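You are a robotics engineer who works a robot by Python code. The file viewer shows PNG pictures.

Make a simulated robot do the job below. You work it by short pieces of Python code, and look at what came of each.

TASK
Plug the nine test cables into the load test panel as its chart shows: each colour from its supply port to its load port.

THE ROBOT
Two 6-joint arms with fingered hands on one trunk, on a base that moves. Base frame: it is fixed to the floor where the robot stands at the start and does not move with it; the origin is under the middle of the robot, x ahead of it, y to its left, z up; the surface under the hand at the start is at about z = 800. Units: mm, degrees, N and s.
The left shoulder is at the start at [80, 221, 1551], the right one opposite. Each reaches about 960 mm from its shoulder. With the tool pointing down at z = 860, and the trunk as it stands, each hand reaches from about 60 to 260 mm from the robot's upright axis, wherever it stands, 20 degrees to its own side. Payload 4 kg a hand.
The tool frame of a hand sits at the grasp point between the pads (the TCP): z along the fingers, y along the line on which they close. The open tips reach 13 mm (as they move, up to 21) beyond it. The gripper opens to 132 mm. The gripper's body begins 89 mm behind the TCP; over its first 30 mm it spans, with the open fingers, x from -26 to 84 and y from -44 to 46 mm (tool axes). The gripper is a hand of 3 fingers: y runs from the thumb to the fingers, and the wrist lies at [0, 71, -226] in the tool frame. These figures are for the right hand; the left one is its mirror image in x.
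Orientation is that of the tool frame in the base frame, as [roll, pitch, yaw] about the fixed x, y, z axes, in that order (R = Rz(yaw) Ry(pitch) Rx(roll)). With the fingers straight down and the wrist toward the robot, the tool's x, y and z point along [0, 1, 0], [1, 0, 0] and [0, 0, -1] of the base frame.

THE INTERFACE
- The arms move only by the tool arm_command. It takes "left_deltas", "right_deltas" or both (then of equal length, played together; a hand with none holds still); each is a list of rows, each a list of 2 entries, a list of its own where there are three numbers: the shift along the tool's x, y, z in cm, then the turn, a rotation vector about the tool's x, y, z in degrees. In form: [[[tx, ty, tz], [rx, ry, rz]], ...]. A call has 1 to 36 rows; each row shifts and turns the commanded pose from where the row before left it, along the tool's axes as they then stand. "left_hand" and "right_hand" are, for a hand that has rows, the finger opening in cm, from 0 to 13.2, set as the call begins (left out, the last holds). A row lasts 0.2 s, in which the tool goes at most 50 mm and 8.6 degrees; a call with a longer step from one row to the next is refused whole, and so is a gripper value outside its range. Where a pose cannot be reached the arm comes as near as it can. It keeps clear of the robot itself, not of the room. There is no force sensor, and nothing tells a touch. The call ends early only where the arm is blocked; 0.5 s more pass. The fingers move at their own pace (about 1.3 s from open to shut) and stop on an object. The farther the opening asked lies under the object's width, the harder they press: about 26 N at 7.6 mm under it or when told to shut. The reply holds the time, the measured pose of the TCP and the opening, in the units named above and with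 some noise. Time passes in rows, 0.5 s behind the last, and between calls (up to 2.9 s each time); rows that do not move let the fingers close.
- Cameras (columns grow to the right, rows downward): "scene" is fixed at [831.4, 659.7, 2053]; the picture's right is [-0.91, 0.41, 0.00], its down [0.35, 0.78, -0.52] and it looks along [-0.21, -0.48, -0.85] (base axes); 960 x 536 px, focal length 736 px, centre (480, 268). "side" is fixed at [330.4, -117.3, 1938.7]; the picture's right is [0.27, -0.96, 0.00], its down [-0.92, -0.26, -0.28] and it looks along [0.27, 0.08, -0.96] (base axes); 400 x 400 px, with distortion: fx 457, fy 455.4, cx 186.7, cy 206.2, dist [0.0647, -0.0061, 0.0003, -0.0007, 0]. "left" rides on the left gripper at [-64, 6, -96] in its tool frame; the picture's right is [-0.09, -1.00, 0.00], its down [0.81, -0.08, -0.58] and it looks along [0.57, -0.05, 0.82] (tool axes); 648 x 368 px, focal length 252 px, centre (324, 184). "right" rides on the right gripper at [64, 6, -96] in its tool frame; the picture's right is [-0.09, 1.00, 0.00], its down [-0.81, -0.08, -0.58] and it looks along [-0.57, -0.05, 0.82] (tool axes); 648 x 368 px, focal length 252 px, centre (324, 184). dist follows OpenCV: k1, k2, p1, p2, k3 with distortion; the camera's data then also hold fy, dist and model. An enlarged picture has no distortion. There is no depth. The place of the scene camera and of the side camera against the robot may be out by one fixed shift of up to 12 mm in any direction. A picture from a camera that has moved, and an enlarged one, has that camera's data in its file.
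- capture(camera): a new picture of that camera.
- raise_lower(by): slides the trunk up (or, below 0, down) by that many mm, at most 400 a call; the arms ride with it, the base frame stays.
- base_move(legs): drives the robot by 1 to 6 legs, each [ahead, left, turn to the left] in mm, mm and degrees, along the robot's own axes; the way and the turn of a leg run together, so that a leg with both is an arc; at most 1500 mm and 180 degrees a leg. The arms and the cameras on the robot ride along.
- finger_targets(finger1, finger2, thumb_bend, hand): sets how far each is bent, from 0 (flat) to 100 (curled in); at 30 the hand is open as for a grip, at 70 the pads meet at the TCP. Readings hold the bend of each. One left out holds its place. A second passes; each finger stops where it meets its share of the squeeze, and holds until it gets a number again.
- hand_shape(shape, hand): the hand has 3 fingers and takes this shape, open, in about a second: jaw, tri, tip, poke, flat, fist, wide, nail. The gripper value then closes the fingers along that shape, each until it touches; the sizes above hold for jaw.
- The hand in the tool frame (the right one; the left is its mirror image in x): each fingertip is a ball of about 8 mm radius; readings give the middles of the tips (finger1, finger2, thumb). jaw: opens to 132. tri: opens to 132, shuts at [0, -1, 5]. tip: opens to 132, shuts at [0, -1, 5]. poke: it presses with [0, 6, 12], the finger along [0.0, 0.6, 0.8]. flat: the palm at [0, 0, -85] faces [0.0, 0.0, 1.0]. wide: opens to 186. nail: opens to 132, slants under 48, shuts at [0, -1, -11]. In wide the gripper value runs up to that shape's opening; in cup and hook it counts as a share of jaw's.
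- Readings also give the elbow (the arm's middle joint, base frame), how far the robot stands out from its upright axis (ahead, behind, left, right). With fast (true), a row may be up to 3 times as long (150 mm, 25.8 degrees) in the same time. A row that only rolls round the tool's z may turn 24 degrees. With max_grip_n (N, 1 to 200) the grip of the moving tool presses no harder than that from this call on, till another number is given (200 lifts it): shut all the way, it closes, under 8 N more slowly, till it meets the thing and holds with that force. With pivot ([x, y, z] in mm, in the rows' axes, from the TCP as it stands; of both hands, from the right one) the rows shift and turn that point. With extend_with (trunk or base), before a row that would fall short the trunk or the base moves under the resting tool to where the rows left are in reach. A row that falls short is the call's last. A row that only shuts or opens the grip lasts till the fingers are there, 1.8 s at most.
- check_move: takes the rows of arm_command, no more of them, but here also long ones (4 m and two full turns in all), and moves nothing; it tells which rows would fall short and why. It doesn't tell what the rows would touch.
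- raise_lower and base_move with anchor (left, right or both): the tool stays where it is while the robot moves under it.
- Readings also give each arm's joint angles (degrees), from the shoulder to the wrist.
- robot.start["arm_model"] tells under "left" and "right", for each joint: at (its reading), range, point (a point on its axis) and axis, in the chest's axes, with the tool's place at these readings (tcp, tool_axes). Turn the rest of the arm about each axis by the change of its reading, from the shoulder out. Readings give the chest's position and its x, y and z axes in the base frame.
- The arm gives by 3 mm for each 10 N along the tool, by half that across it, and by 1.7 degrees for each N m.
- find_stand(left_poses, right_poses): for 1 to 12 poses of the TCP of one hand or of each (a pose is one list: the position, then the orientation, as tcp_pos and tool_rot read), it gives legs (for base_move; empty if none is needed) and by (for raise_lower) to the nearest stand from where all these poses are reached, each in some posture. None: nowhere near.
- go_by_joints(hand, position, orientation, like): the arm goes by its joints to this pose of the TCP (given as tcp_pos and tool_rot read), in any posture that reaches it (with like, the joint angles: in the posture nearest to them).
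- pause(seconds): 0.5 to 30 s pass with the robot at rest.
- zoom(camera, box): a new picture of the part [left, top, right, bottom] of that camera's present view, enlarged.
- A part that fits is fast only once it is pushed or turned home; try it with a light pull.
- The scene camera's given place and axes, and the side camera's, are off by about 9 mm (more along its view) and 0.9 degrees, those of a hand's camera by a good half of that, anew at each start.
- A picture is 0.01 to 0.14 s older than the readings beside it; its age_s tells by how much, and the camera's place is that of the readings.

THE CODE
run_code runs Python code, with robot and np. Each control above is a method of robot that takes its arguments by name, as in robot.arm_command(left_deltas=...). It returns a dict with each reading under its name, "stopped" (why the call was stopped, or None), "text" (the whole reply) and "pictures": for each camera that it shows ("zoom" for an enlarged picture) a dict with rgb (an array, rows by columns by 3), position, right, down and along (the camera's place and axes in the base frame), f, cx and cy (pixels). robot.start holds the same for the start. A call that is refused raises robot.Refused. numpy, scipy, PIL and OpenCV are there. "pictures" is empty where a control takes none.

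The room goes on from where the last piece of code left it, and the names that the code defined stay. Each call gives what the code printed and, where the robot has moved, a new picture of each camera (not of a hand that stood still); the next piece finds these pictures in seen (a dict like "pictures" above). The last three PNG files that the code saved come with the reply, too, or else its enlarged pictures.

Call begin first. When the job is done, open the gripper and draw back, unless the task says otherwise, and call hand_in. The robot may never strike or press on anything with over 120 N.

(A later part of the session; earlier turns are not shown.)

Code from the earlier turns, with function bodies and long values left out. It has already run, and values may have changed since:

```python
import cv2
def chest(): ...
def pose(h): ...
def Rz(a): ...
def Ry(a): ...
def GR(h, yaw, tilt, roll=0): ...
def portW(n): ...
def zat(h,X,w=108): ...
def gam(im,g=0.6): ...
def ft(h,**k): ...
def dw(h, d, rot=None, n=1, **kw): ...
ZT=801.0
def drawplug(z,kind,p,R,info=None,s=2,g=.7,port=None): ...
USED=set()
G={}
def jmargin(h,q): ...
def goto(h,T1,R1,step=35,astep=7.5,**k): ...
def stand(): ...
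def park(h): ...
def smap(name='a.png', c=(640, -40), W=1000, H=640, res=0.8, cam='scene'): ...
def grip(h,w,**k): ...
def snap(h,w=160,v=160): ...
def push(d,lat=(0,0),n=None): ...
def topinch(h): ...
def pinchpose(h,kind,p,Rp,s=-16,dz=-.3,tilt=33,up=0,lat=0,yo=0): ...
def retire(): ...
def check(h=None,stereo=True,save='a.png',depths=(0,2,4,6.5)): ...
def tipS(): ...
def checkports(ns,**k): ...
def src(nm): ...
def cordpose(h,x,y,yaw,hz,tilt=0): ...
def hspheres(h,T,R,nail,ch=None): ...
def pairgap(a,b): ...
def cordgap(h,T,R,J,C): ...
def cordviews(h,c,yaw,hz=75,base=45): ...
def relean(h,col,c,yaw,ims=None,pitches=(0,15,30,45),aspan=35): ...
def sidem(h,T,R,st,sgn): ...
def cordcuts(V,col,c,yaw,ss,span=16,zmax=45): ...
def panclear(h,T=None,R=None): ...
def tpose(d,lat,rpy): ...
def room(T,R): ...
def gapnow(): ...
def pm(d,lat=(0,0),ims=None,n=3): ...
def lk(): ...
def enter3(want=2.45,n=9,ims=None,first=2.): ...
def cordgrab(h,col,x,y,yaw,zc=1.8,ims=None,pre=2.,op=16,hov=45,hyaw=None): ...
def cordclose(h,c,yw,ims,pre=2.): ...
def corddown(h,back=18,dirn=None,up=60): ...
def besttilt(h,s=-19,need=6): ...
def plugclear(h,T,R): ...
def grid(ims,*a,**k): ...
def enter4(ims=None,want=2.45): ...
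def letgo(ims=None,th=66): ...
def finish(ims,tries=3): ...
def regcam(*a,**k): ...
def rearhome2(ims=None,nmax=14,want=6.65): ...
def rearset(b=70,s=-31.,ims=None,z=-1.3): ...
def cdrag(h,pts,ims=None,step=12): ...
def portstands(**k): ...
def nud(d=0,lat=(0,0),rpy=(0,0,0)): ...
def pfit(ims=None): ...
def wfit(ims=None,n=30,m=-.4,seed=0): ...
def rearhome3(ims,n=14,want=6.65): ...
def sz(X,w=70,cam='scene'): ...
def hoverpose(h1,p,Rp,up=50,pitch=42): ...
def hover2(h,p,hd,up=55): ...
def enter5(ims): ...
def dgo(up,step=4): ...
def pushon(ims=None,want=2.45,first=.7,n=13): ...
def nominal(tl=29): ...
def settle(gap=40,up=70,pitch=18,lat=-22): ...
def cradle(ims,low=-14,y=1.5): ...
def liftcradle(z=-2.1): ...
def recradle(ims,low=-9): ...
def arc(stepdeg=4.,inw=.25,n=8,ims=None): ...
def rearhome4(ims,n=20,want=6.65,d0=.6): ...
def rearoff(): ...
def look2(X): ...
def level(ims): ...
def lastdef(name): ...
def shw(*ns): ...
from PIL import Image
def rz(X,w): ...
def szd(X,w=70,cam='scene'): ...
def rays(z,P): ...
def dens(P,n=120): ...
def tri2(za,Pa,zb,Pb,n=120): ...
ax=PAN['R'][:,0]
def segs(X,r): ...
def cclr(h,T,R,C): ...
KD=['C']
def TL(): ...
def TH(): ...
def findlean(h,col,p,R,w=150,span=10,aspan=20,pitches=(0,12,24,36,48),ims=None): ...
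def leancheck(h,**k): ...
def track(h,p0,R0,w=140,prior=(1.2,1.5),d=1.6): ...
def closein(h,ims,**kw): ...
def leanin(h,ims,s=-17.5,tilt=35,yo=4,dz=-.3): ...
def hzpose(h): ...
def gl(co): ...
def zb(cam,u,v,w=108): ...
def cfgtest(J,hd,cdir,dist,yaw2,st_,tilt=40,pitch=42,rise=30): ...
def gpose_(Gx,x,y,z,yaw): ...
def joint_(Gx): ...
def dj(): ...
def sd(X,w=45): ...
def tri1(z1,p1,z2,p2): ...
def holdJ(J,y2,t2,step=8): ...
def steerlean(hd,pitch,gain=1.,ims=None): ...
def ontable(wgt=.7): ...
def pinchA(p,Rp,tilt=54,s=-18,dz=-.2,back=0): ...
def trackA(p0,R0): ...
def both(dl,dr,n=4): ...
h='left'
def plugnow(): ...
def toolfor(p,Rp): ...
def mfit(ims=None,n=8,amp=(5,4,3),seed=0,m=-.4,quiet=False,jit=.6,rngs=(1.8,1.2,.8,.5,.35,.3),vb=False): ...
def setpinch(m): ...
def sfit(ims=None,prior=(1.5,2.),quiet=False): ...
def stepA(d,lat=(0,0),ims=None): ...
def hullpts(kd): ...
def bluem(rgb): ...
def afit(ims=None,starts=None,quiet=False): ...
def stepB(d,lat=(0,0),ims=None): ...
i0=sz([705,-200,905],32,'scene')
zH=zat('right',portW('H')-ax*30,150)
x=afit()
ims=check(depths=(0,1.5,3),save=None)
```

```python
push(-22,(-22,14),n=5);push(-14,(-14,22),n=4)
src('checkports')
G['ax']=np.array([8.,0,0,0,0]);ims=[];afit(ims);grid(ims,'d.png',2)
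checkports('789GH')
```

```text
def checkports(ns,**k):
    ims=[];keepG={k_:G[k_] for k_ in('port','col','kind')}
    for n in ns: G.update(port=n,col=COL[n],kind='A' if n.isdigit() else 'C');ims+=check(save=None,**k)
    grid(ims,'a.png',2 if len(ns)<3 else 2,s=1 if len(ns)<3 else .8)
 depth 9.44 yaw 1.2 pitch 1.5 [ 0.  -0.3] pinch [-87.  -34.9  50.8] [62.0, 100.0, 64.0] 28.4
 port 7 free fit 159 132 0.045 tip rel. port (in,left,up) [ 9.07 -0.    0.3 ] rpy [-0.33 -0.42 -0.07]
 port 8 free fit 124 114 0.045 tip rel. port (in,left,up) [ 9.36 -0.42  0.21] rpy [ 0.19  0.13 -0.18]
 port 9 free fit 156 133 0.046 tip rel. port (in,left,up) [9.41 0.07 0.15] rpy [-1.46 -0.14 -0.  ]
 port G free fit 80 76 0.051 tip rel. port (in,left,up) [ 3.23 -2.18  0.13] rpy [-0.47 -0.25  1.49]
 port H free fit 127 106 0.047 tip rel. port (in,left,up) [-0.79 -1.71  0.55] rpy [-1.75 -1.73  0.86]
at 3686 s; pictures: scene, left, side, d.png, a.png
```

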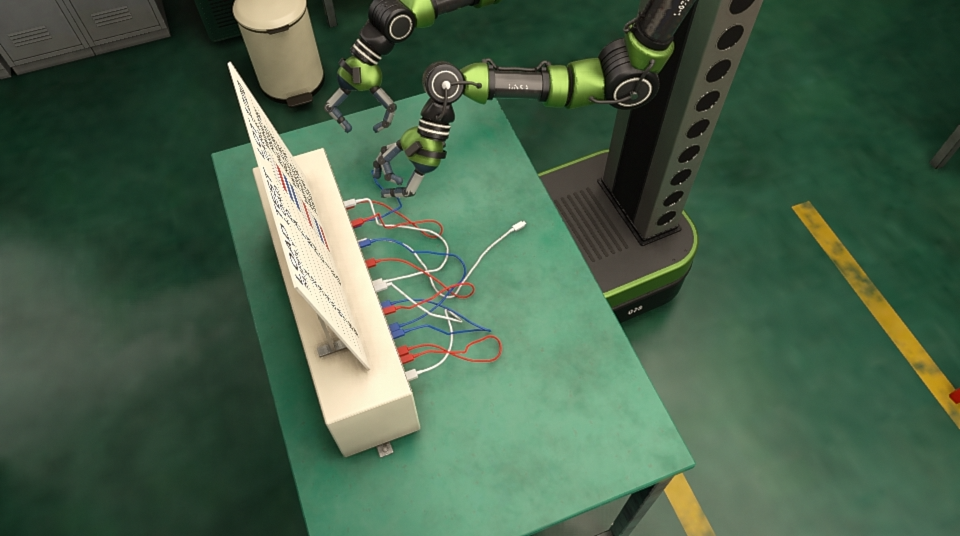

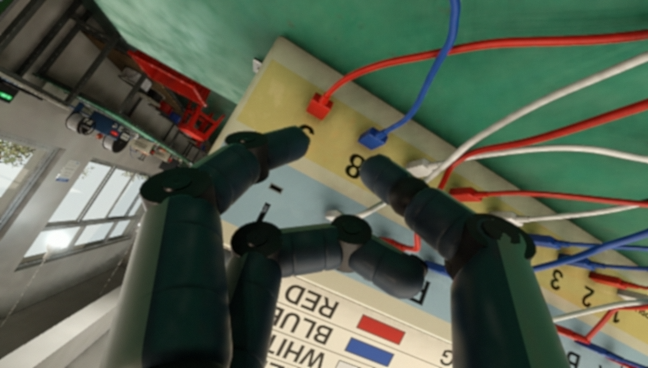

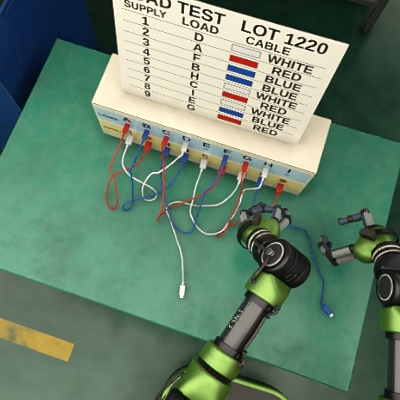

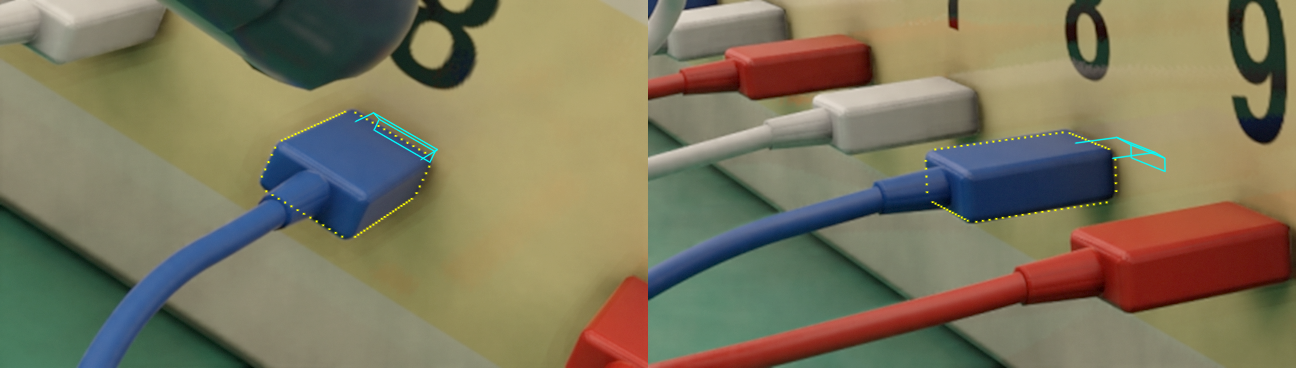

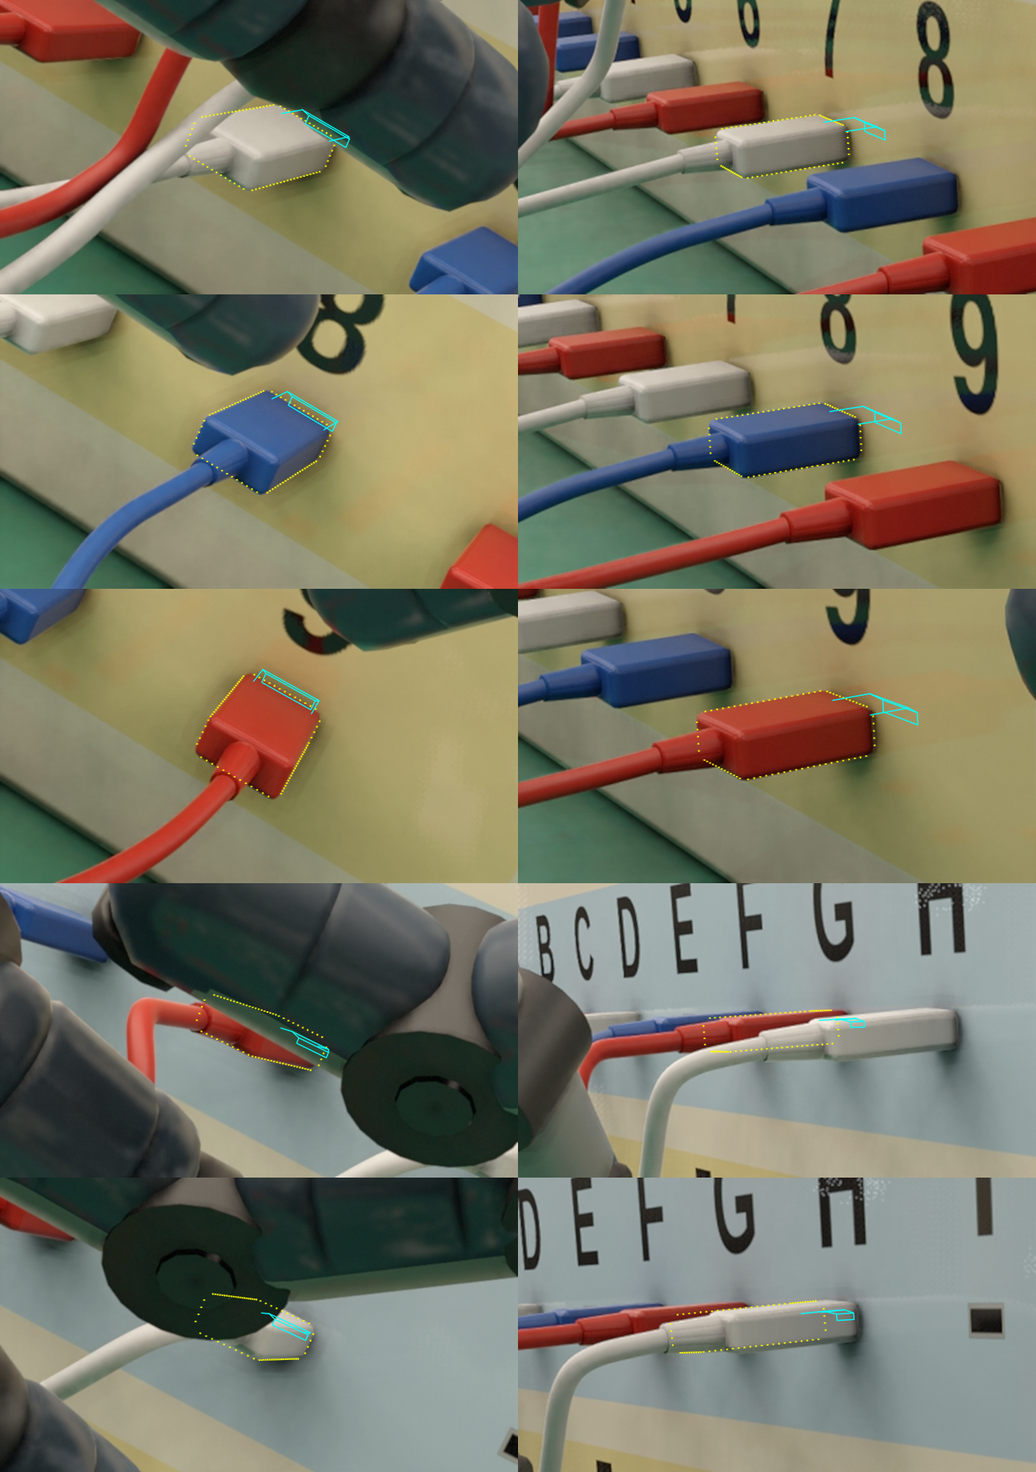

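```python
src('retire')
dw('left',[-40,0,40],n=3);retire();park('right');KD[0]='C'
a=smap('a.png',c=(570,-250),W=620,H=460,res=0.5)
```

```text
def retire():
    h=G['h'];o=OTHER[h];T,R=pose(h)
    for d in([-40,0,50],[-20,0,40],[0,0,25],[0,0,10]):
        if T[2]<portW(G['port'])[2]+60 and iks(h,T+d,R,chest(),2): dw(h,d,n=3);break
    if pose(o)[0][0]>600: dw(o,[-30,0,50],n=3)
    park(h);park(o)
at 3698 s; pictures: scene, right, left, side, a.png
```

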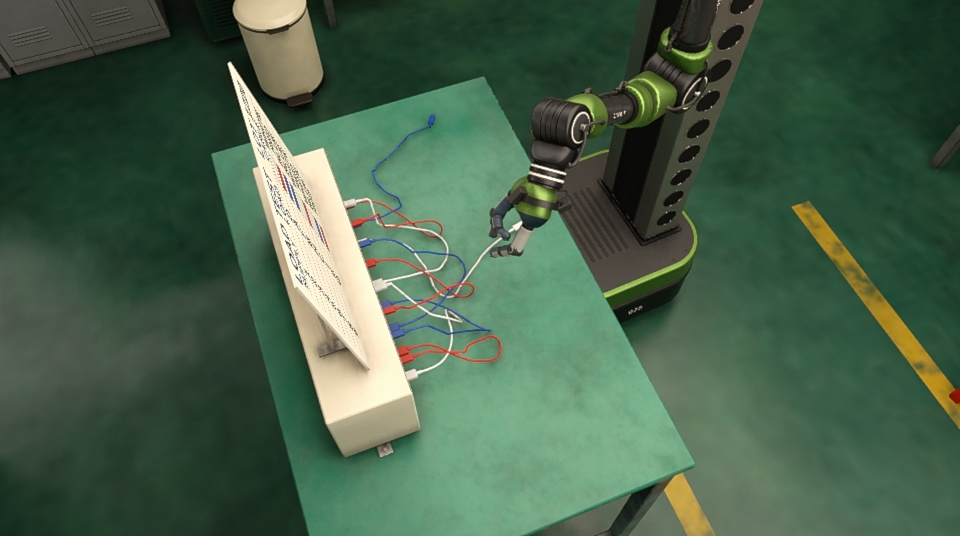

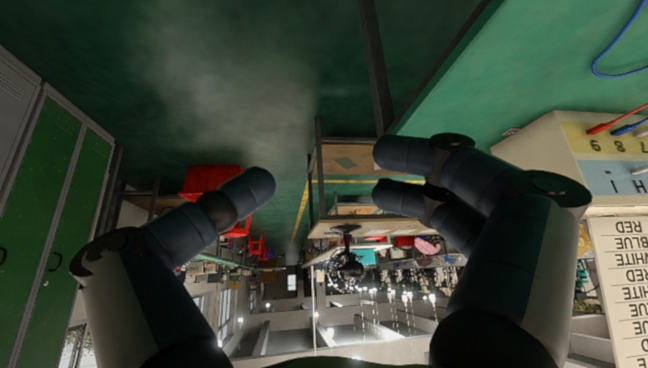

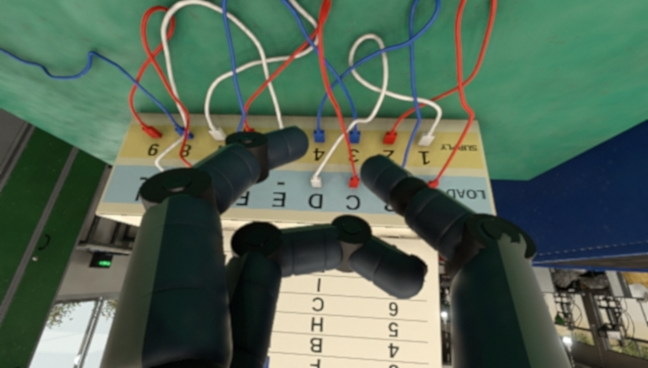

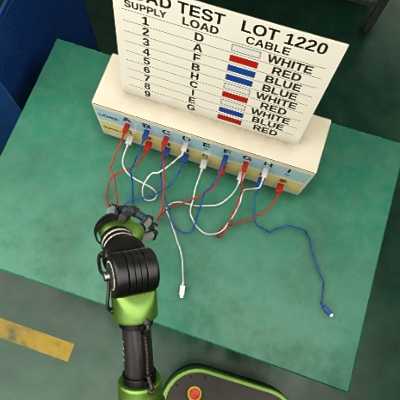

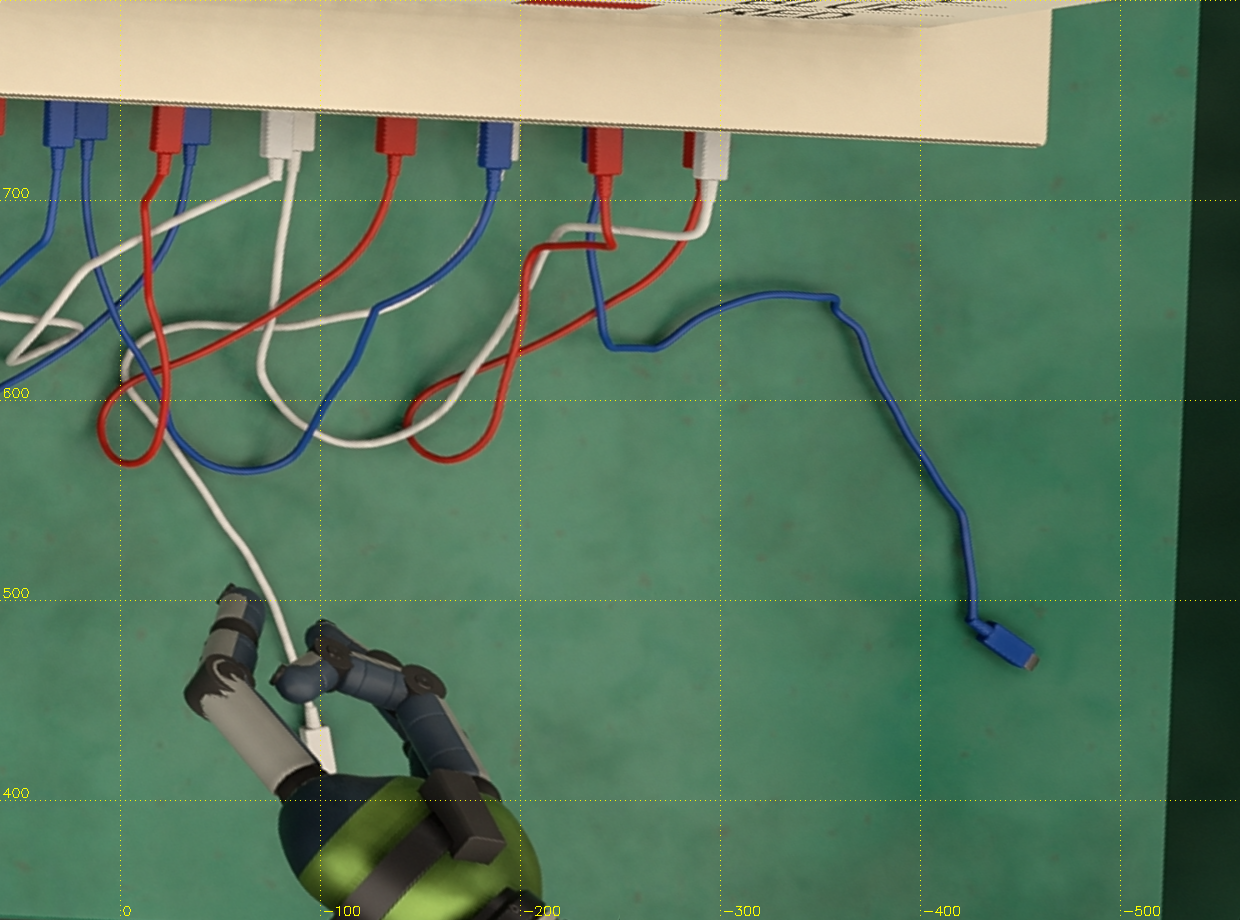

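```python
h='right';G.update(h=h,col='blue',kind='C');grip(h,15,max_grip_n=200)
print([round(sidem(h,*cordpose(h,567,-404,yw,hz),tuple(stand()),1)) for yw in(195,205,215) for hz in(10,75)])
V=cordviews(h,(560,-408),198,hz=75,base=30)
Pc=cordcuts(V,'blue',(567,-404),212,range(-48,37,12))
grid([gam(z['rgb'])[::-1,::-1] for z in V],'a.png',2)
```

```text
[27, 18, 22, 13, 17, 8]
  s -48 [ 606.7 -377.     6. ]
  s -36 [ 596.4 -383.1    6.8]
  s -24 [ 585.7 -388.7    6. ]
  s -12 [ 575.9 -395.5    6.8]
  s 0 [ 565.8 -402.1    4.8]
  s 12 [ 556.1 -409.3    4.4]
at 3709 s; pictures: scene, right, side, a.png
```

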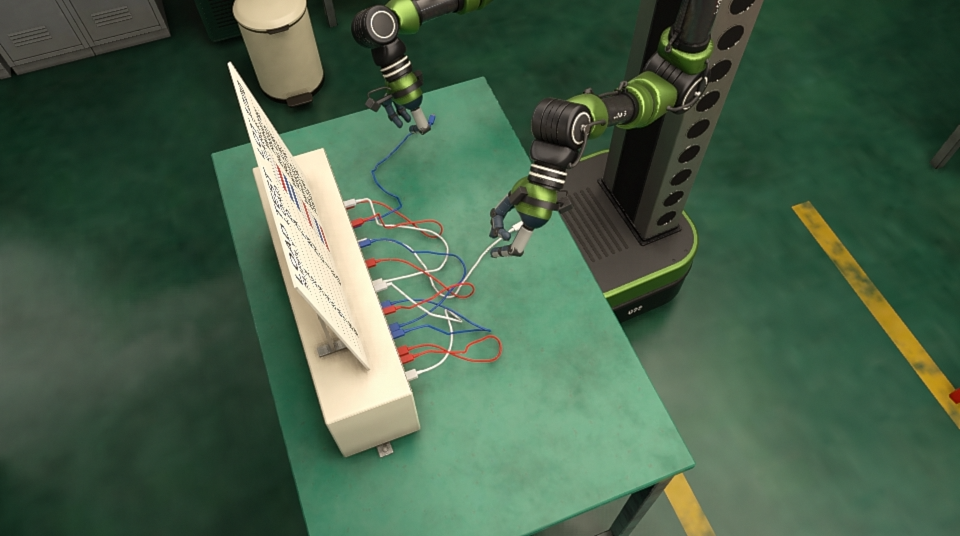

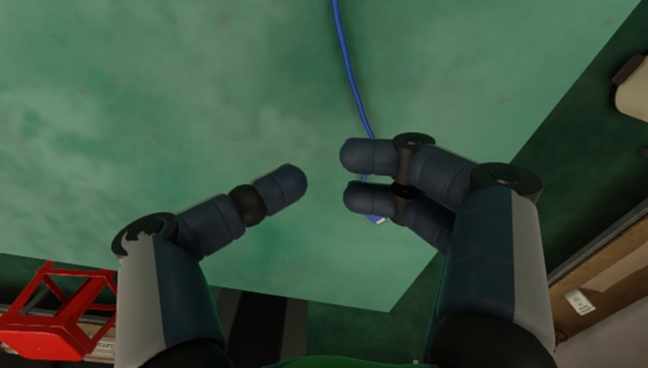

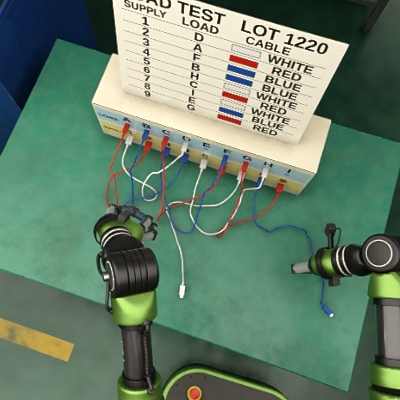

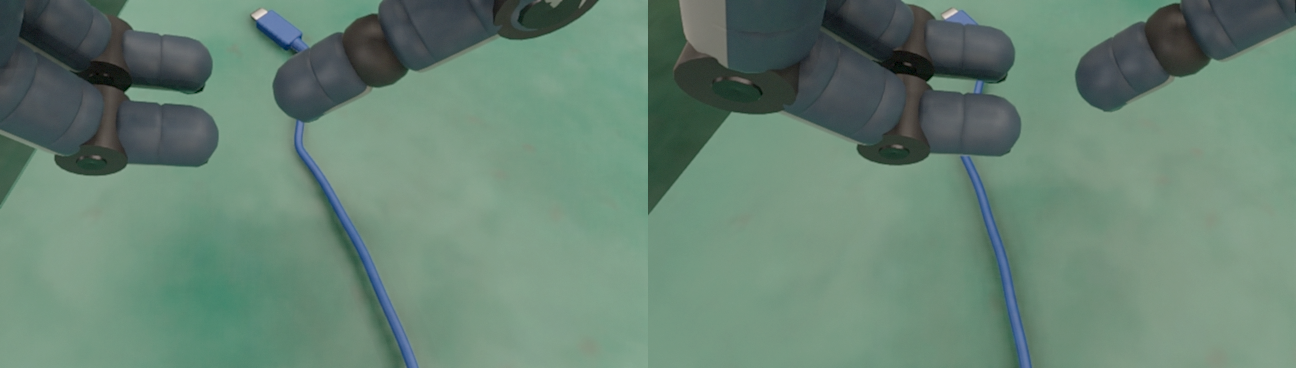

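```python
ims=[]
c_,yw=cordgrab(h,'blue',568,-400.6,214,5.,ims,op=14,hyaw=210)
cdrag(h,[(566,-398,203,14),(566,-392,195,12.5),(575,-385,188,12.5)],step=6)
ims.append(snap(h,648,184));grid(ims,'a.png',2)
a=smap('b.png',c=(560,-330),W=480,H=360,res=0.6)
```

```text
cord [ 567.8 -400.2  806. ] yaw 214.9 n 15 dia 3.2
 cord [ 567.7 -400.1  806. ] yaw 214.9 n 15 dia 3.2
[76.0, 76.0, 60.0] [[12.2, 4.3, -10.1], [-12.4, 4.0, -9.7], [0.0, -7.2, -10.4]] 0.2 nail
at 3722 s; pictures: scene, right, side, a.png, b.png
```

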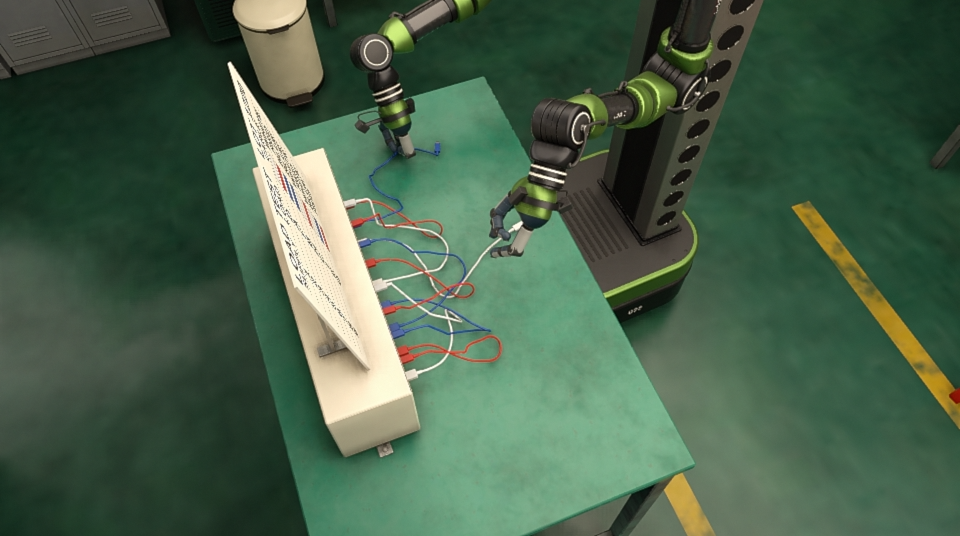

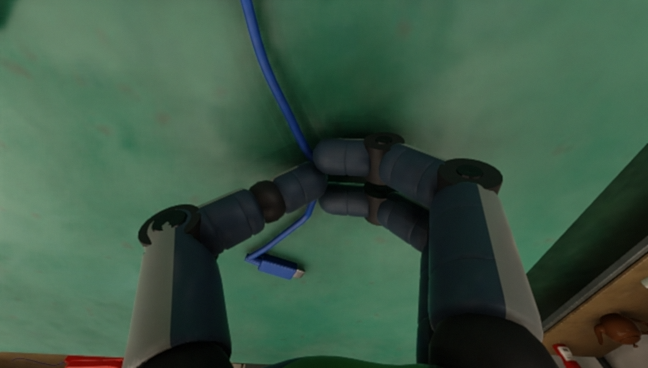

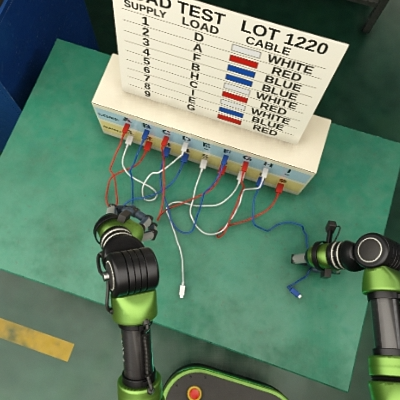

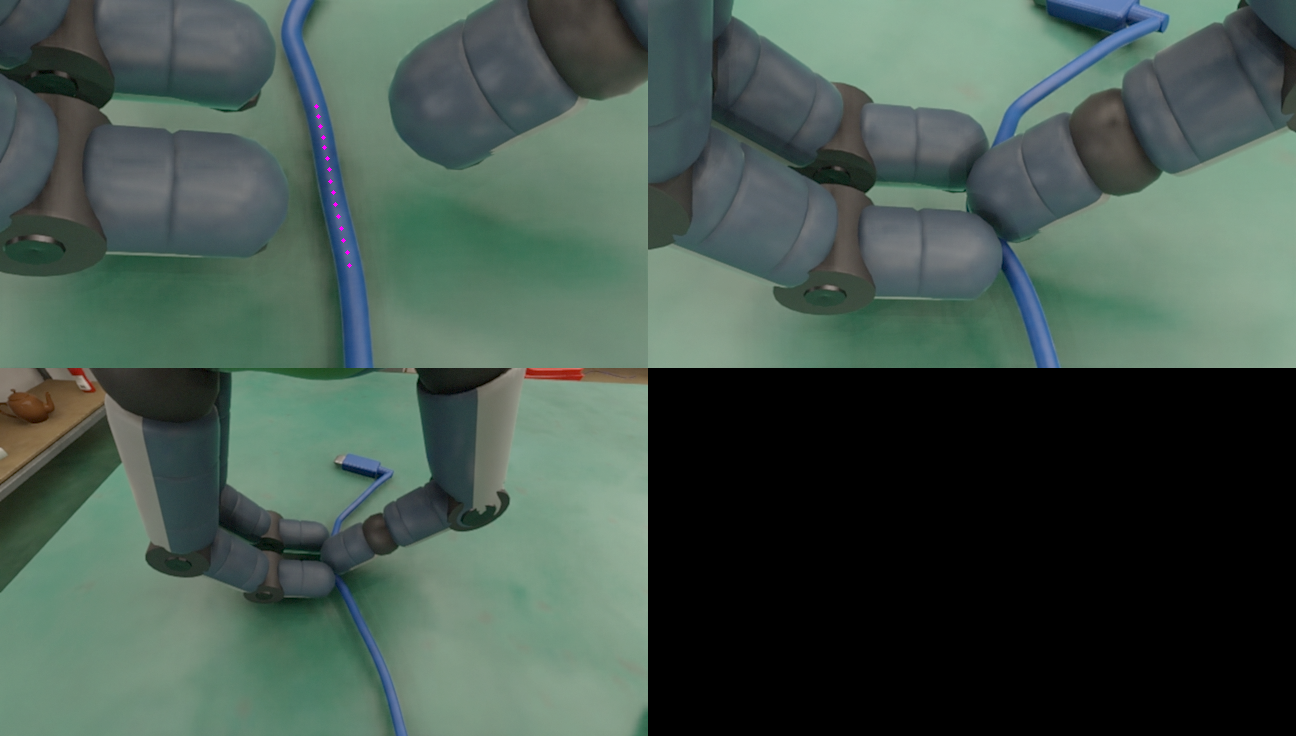

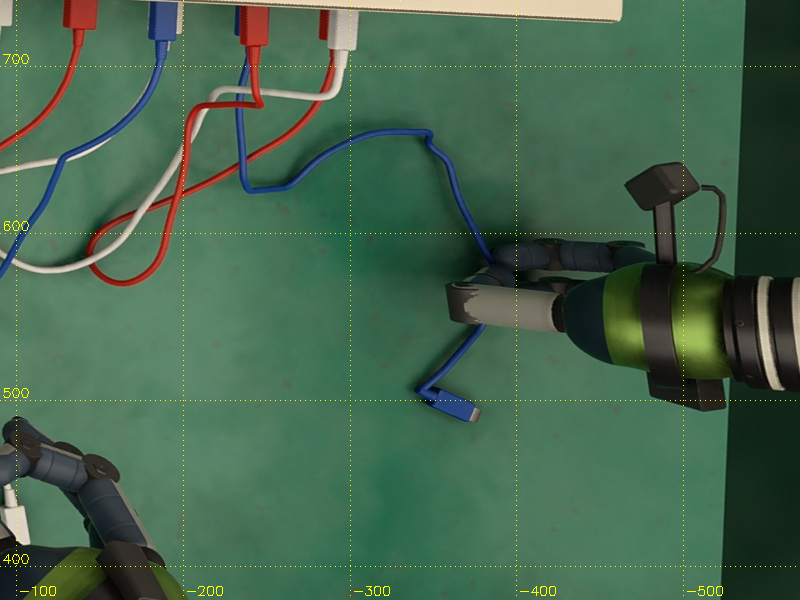

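```python
cdrag(h,[(572,-390,188,40),(560,-385,186,88)],step=7);robot.pause(seconds=1)
T,R=pose(h);Jg=T+R@[-60,-35,25]
ims=[gam(zat(h,Jg+[0,0,-20],200)['rgb'])[::-1,::-1],cv2.resize(sz(Jg+[0,0,-15],40,'scene'),(648,368)),cv2.resize(sz(Jg+[0,0,-15],25,'side'),(648,648))[140:508]]
grid(ims,'a.png',2)
```

```text
at 3726 s; pictures: scene, right, side, a.png
```

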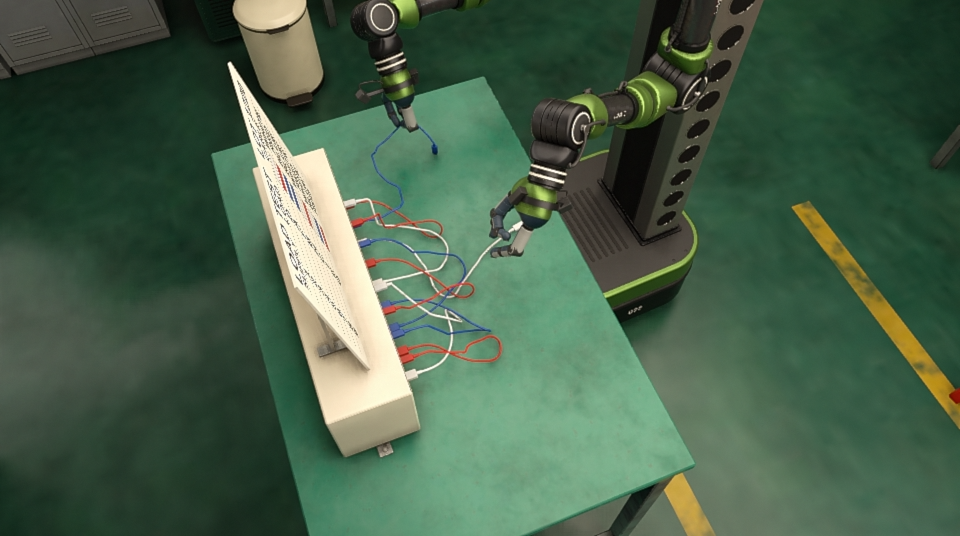

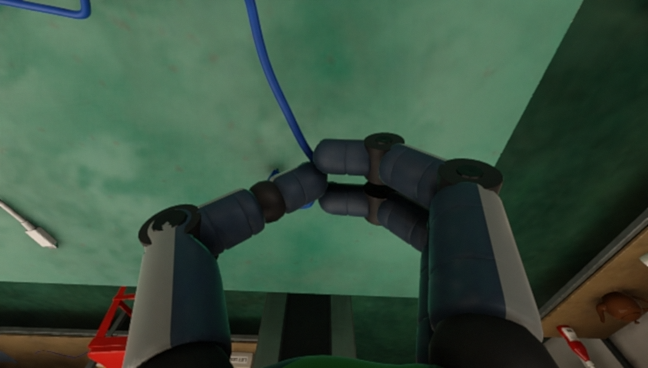

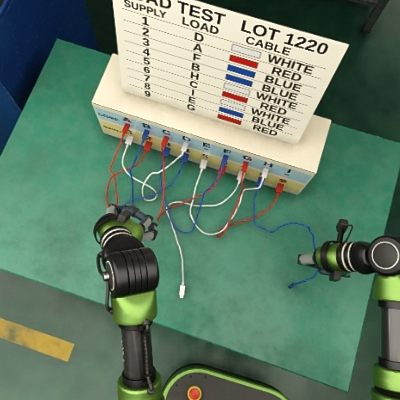

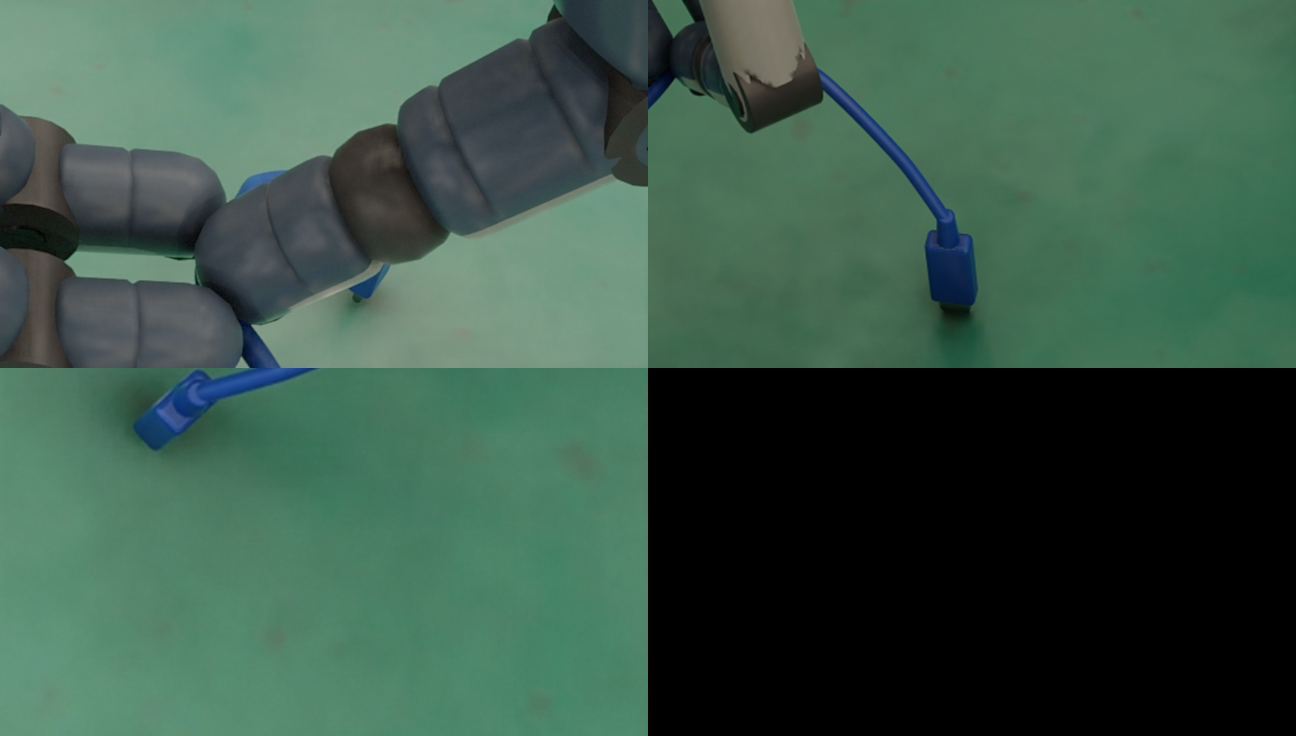

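```python
cdrag(h,[(572,-374,188,62),(580,-368,190,36),(583,-368,192,12)],step=5)
grip(h,15,max_grip_n=200);dw(h,[0,0,20],n=3);dw(h,[0,0,40],n=3)
T,R=pose(h);ims=[snap(h,420,150)];grid(ims,'a.png',1)
a=smap('b.png',c=(560,-330),W=400,H=300,res=0.45)
```

```text
at 3734 s; pictures: scene, right, side, a.png, b.png
```

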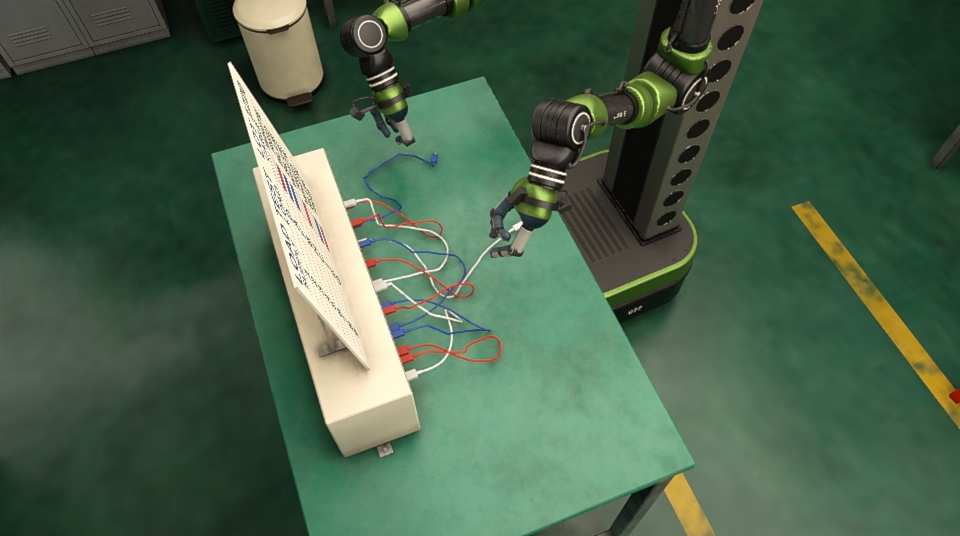

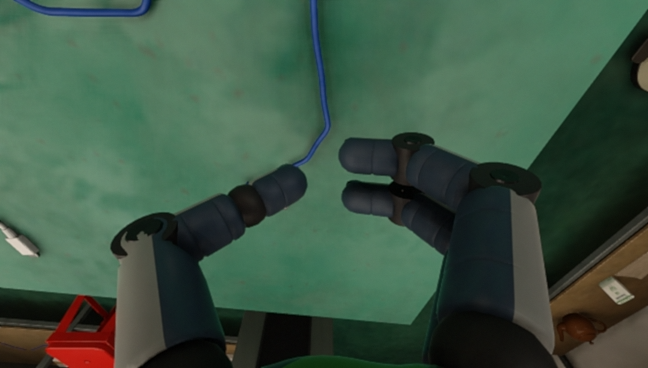

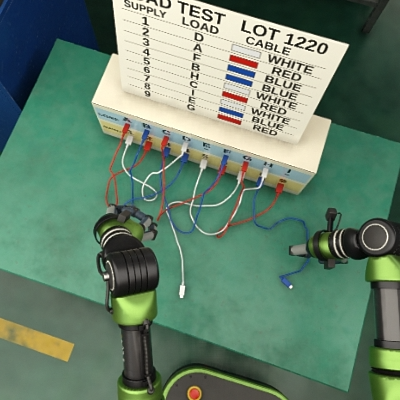

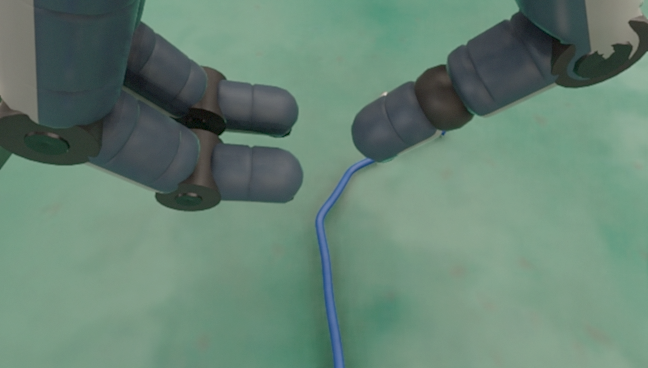

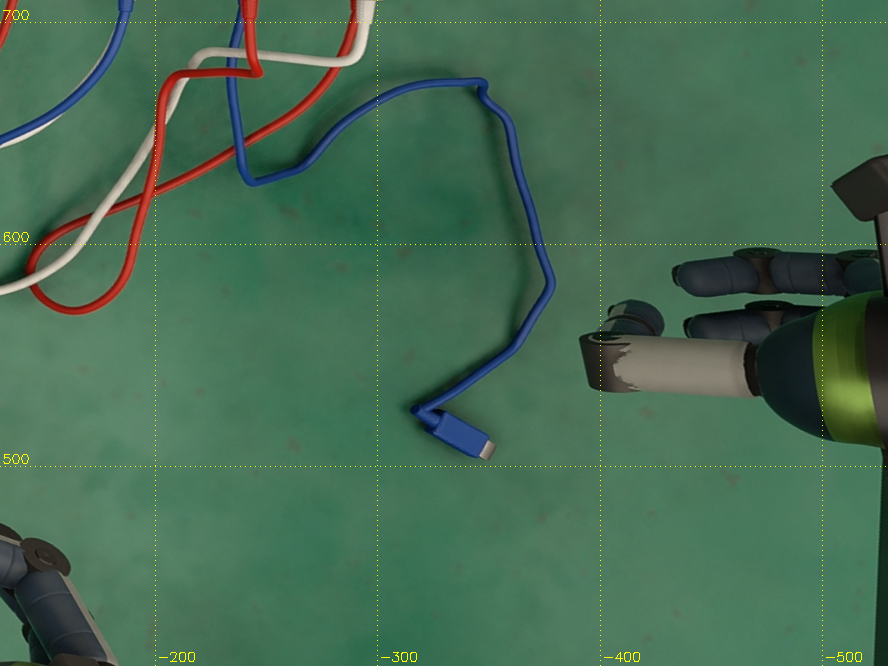

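```python
V=cordviews(h,(548,-352),145,hz=72,base=28)
Pc=cordcuts(V,'blue',(553,-358),135,range(-30,43,8))
grid([gam(z['rgb'])[::-1,::-1] for z in V],'a.png',2)
```

```text
s -30 [ 581.5 -371.9    5.6]
  s -22 [ 573.7 -368.4    4. ]
  s -14 [ 565.5 -365.3    3.2]
  s -6 [ 557.3 -362.2    0.4]
  s 2 [ 550.8 -357.4    0. ]
  s 10 [ 546.2 -350.6    0. ]
at 3738 s; pictures: scene, right, side, a.png
```

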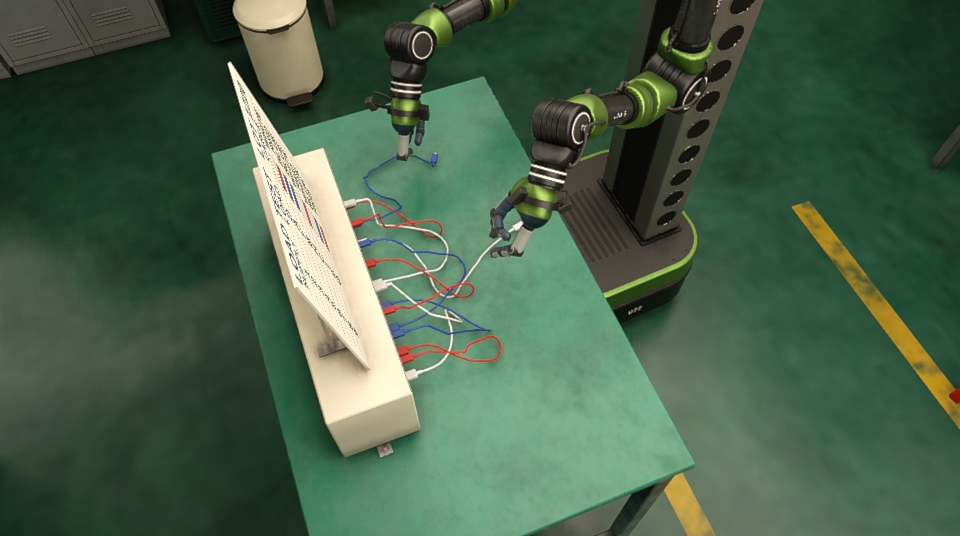

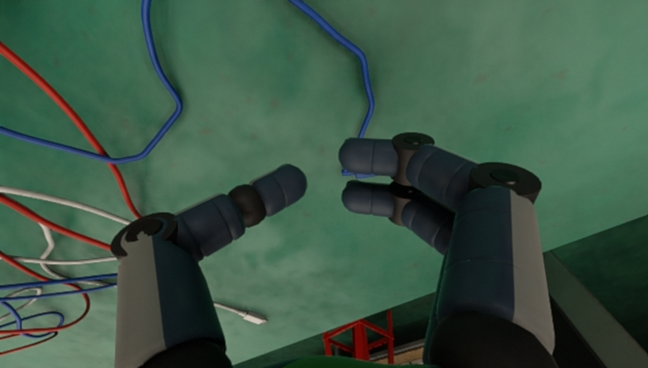

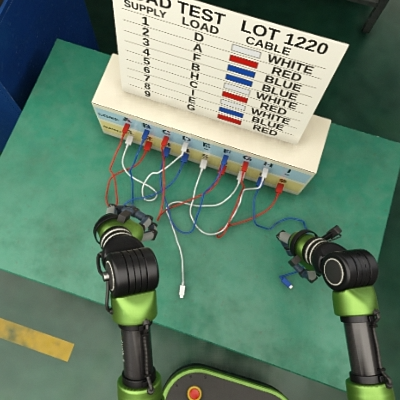

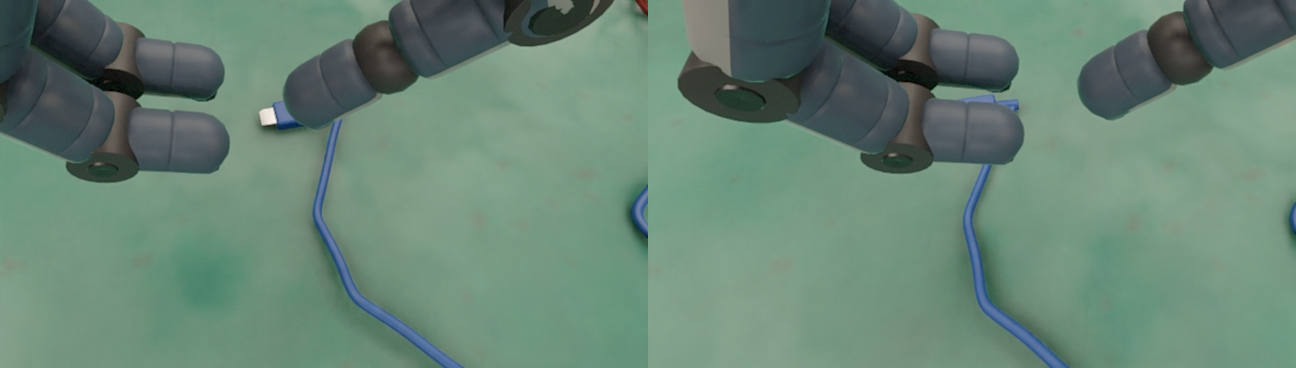

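```python
ims=[]
c_,yw=cordgrab(h,'blue',556,-361,148,1.8,ims,op=14,hyaw=144)
cdrag(h,[(554,-362,150,45),(548,-358,172,72)],step=7);robot.pause(seconds=1)
T,R=pose(h);Jg=T+R@[-48,-22,0]
ims+=[cv2.resize(sz(Jg+[0,0,-15],40,'scene'),(648,368)),cv2.resize(sz(Jg+[0,0,-15],30,'side'),(648,648))[140:508]]
grid(ims,'a.png',2)
```

```text
cord [ 556.5 -360.2  802.8] yaw 153.1 n 12 dia 3.4
 cord [ 555.9 -361.4  802.8] yaw 161.5 n 9 dia 3.2
[75.0, 76.0, 60.0] [[12.0, 5.8, -10.9], [-11.4, 4.5, -12.1], [0.3, -5.6, -12.9]] 0.3 nail
at 3751 s; pictures: scene, right, side, a.png
```

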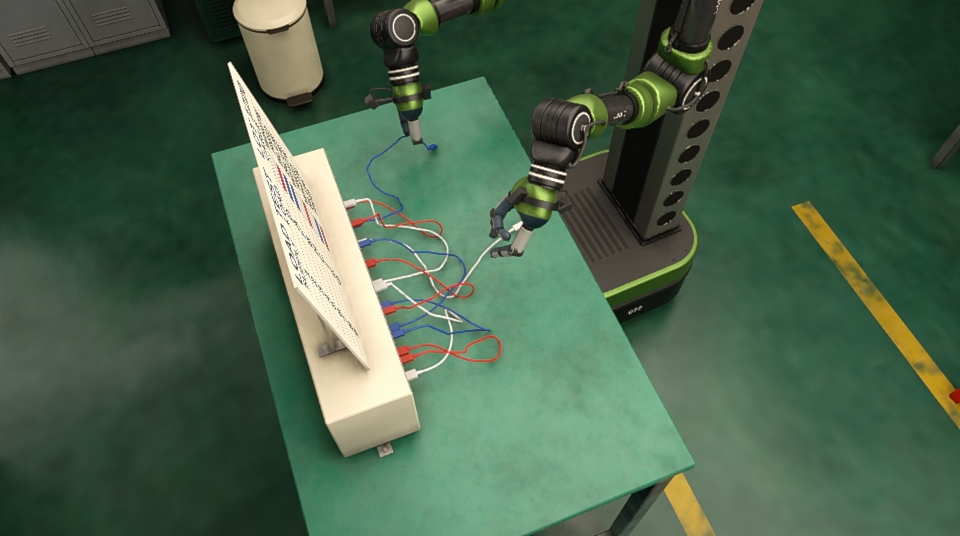

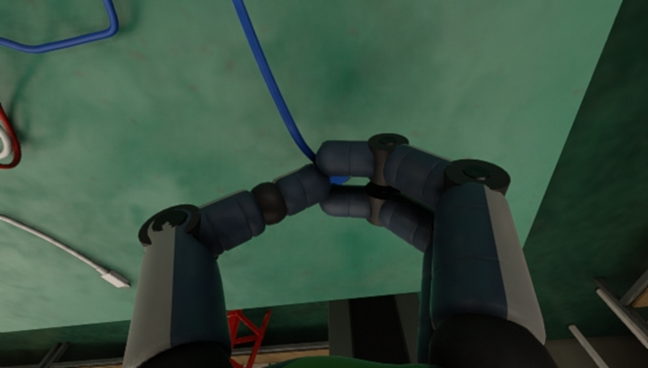

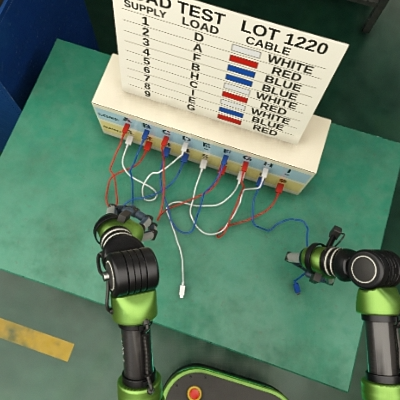

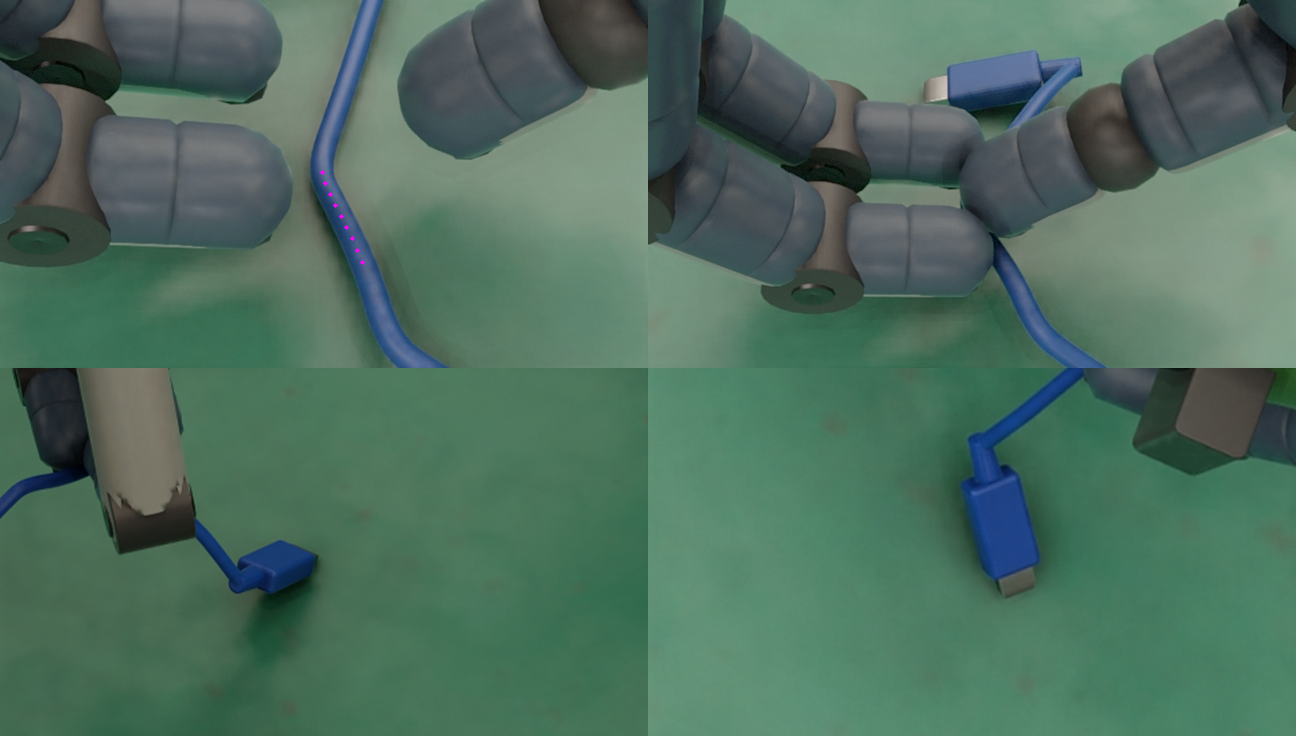

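```python
h='left';KD[0]='C';G.update(h=h,kind='C',col='blue');topinch(h)
Rp=Rz(178)@Ry(55);T1,R1=pinchpose(h,'C',np.array([490,-340,ZT+8.]),Rp,s=-19,tilt=35,yo=-4)
Th=T1-R1[:,2]*50+[-30,20,5];print(np.round(Th),pairgap(hspheres(h,Th,R1,False),hspheres('right',*pose('right'),True)))
goto(h,Th+[-20,60,30],R1);goto(h,Th,R1)
ims=[];relean(h,'blue',np.array([503,-345,ZT+15.]),203,ims,pitches=(30,42,54));ontable()
T2,R2=pose('right');J=G['p']+G['R']@[-36,0,0];Jt=R2.T@(J-T2);print(np.round(J,1),np.round(Jt,1))
ims.append(snap(h,500,130));grid(ims,'c.png',2)
res=[];ch=chest()
for pitch in(48,58):
  for hd in(165,180):
    Rp=Rz(hd)@Ry(pitch);Jp=np.array([505,-325,ZT+1+42.5*np.sin(np.radians(pitch))]);T1,R1=pinchpose(h,'C',Jp+Rp@[36,0,0],Rp,s=-19,tilt=35,yo=-4);A_=hspheres(h,T1,R1,False,ch)
    for y2 in(145,160,175):
      for t2 in(25,35,45):
        Rr=GR('right',y2,t2);Tr=Jp-Rr@Jt;B_=hspheres('right',Tr,Rr,True,ch)
        if A_ is None or B_ is None: continue
        res.append((pairgap(A_,B_)[0],pitch,hd,y2,t2,round(jmargin(h,A_[2])),round(jmargin('right',B_[2])),round((B_[0][:,2]-B_[1]).min()-ZT),cordgap(h,T1,R1,Jp,Tr+Rr@[-12,0,-2])))
for r_ in sorted(res,reverse=True)[:14]: print(r_)
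```

```text
[ 448. -321.  879.] (50, (19, 15))
 blob [ 507. -357.] axis 15
 plug [ 499.3 -365.9  803.4] [  -0.8   30.3 -145.1] 116 102 tip h -0.9 pinch h 11.0
[ 524.6 -347.6  822.9] [-24.9  -9.5  39.9]
(36, 58, 165, 160, 35, 41, 20, 49, 15)
(33, 58, 165, 175, 25, 41, 24, 59, 15)
(29, 58, 180, 175, 25, 27, 24, 59, 15)
(29, 58, 165, 160, 25, 41, 30, 59, 15)
(29, 58, 165, 145, 45, 41, 18, 38, 15)
(29, 48, 165, 160, 35, 46, 18, 44, 15)
(23, 58, 180, 160, 35, 27, 20, 49, 15)
(23, 58, 165, 145, 35, 41, 32, 49, 15)
(23, 48, 165, 145, 45, 46, 16, 33, 15)
(22, 48, 180, 175, 25, 38, 25, 54, 15)
(22, 48, 165, 160, 25, 46, 31, 54, 15)
(17, 58, 180, 160, 25, 27, 30, 59, 15)
(17, 58, 165, 145, 25, 41, 30, 59, 15)
(16, 58, 180, 145, 45, 27, 18, 38, 15)
at 3762 s; pictures: scene, left, side, c.png
```

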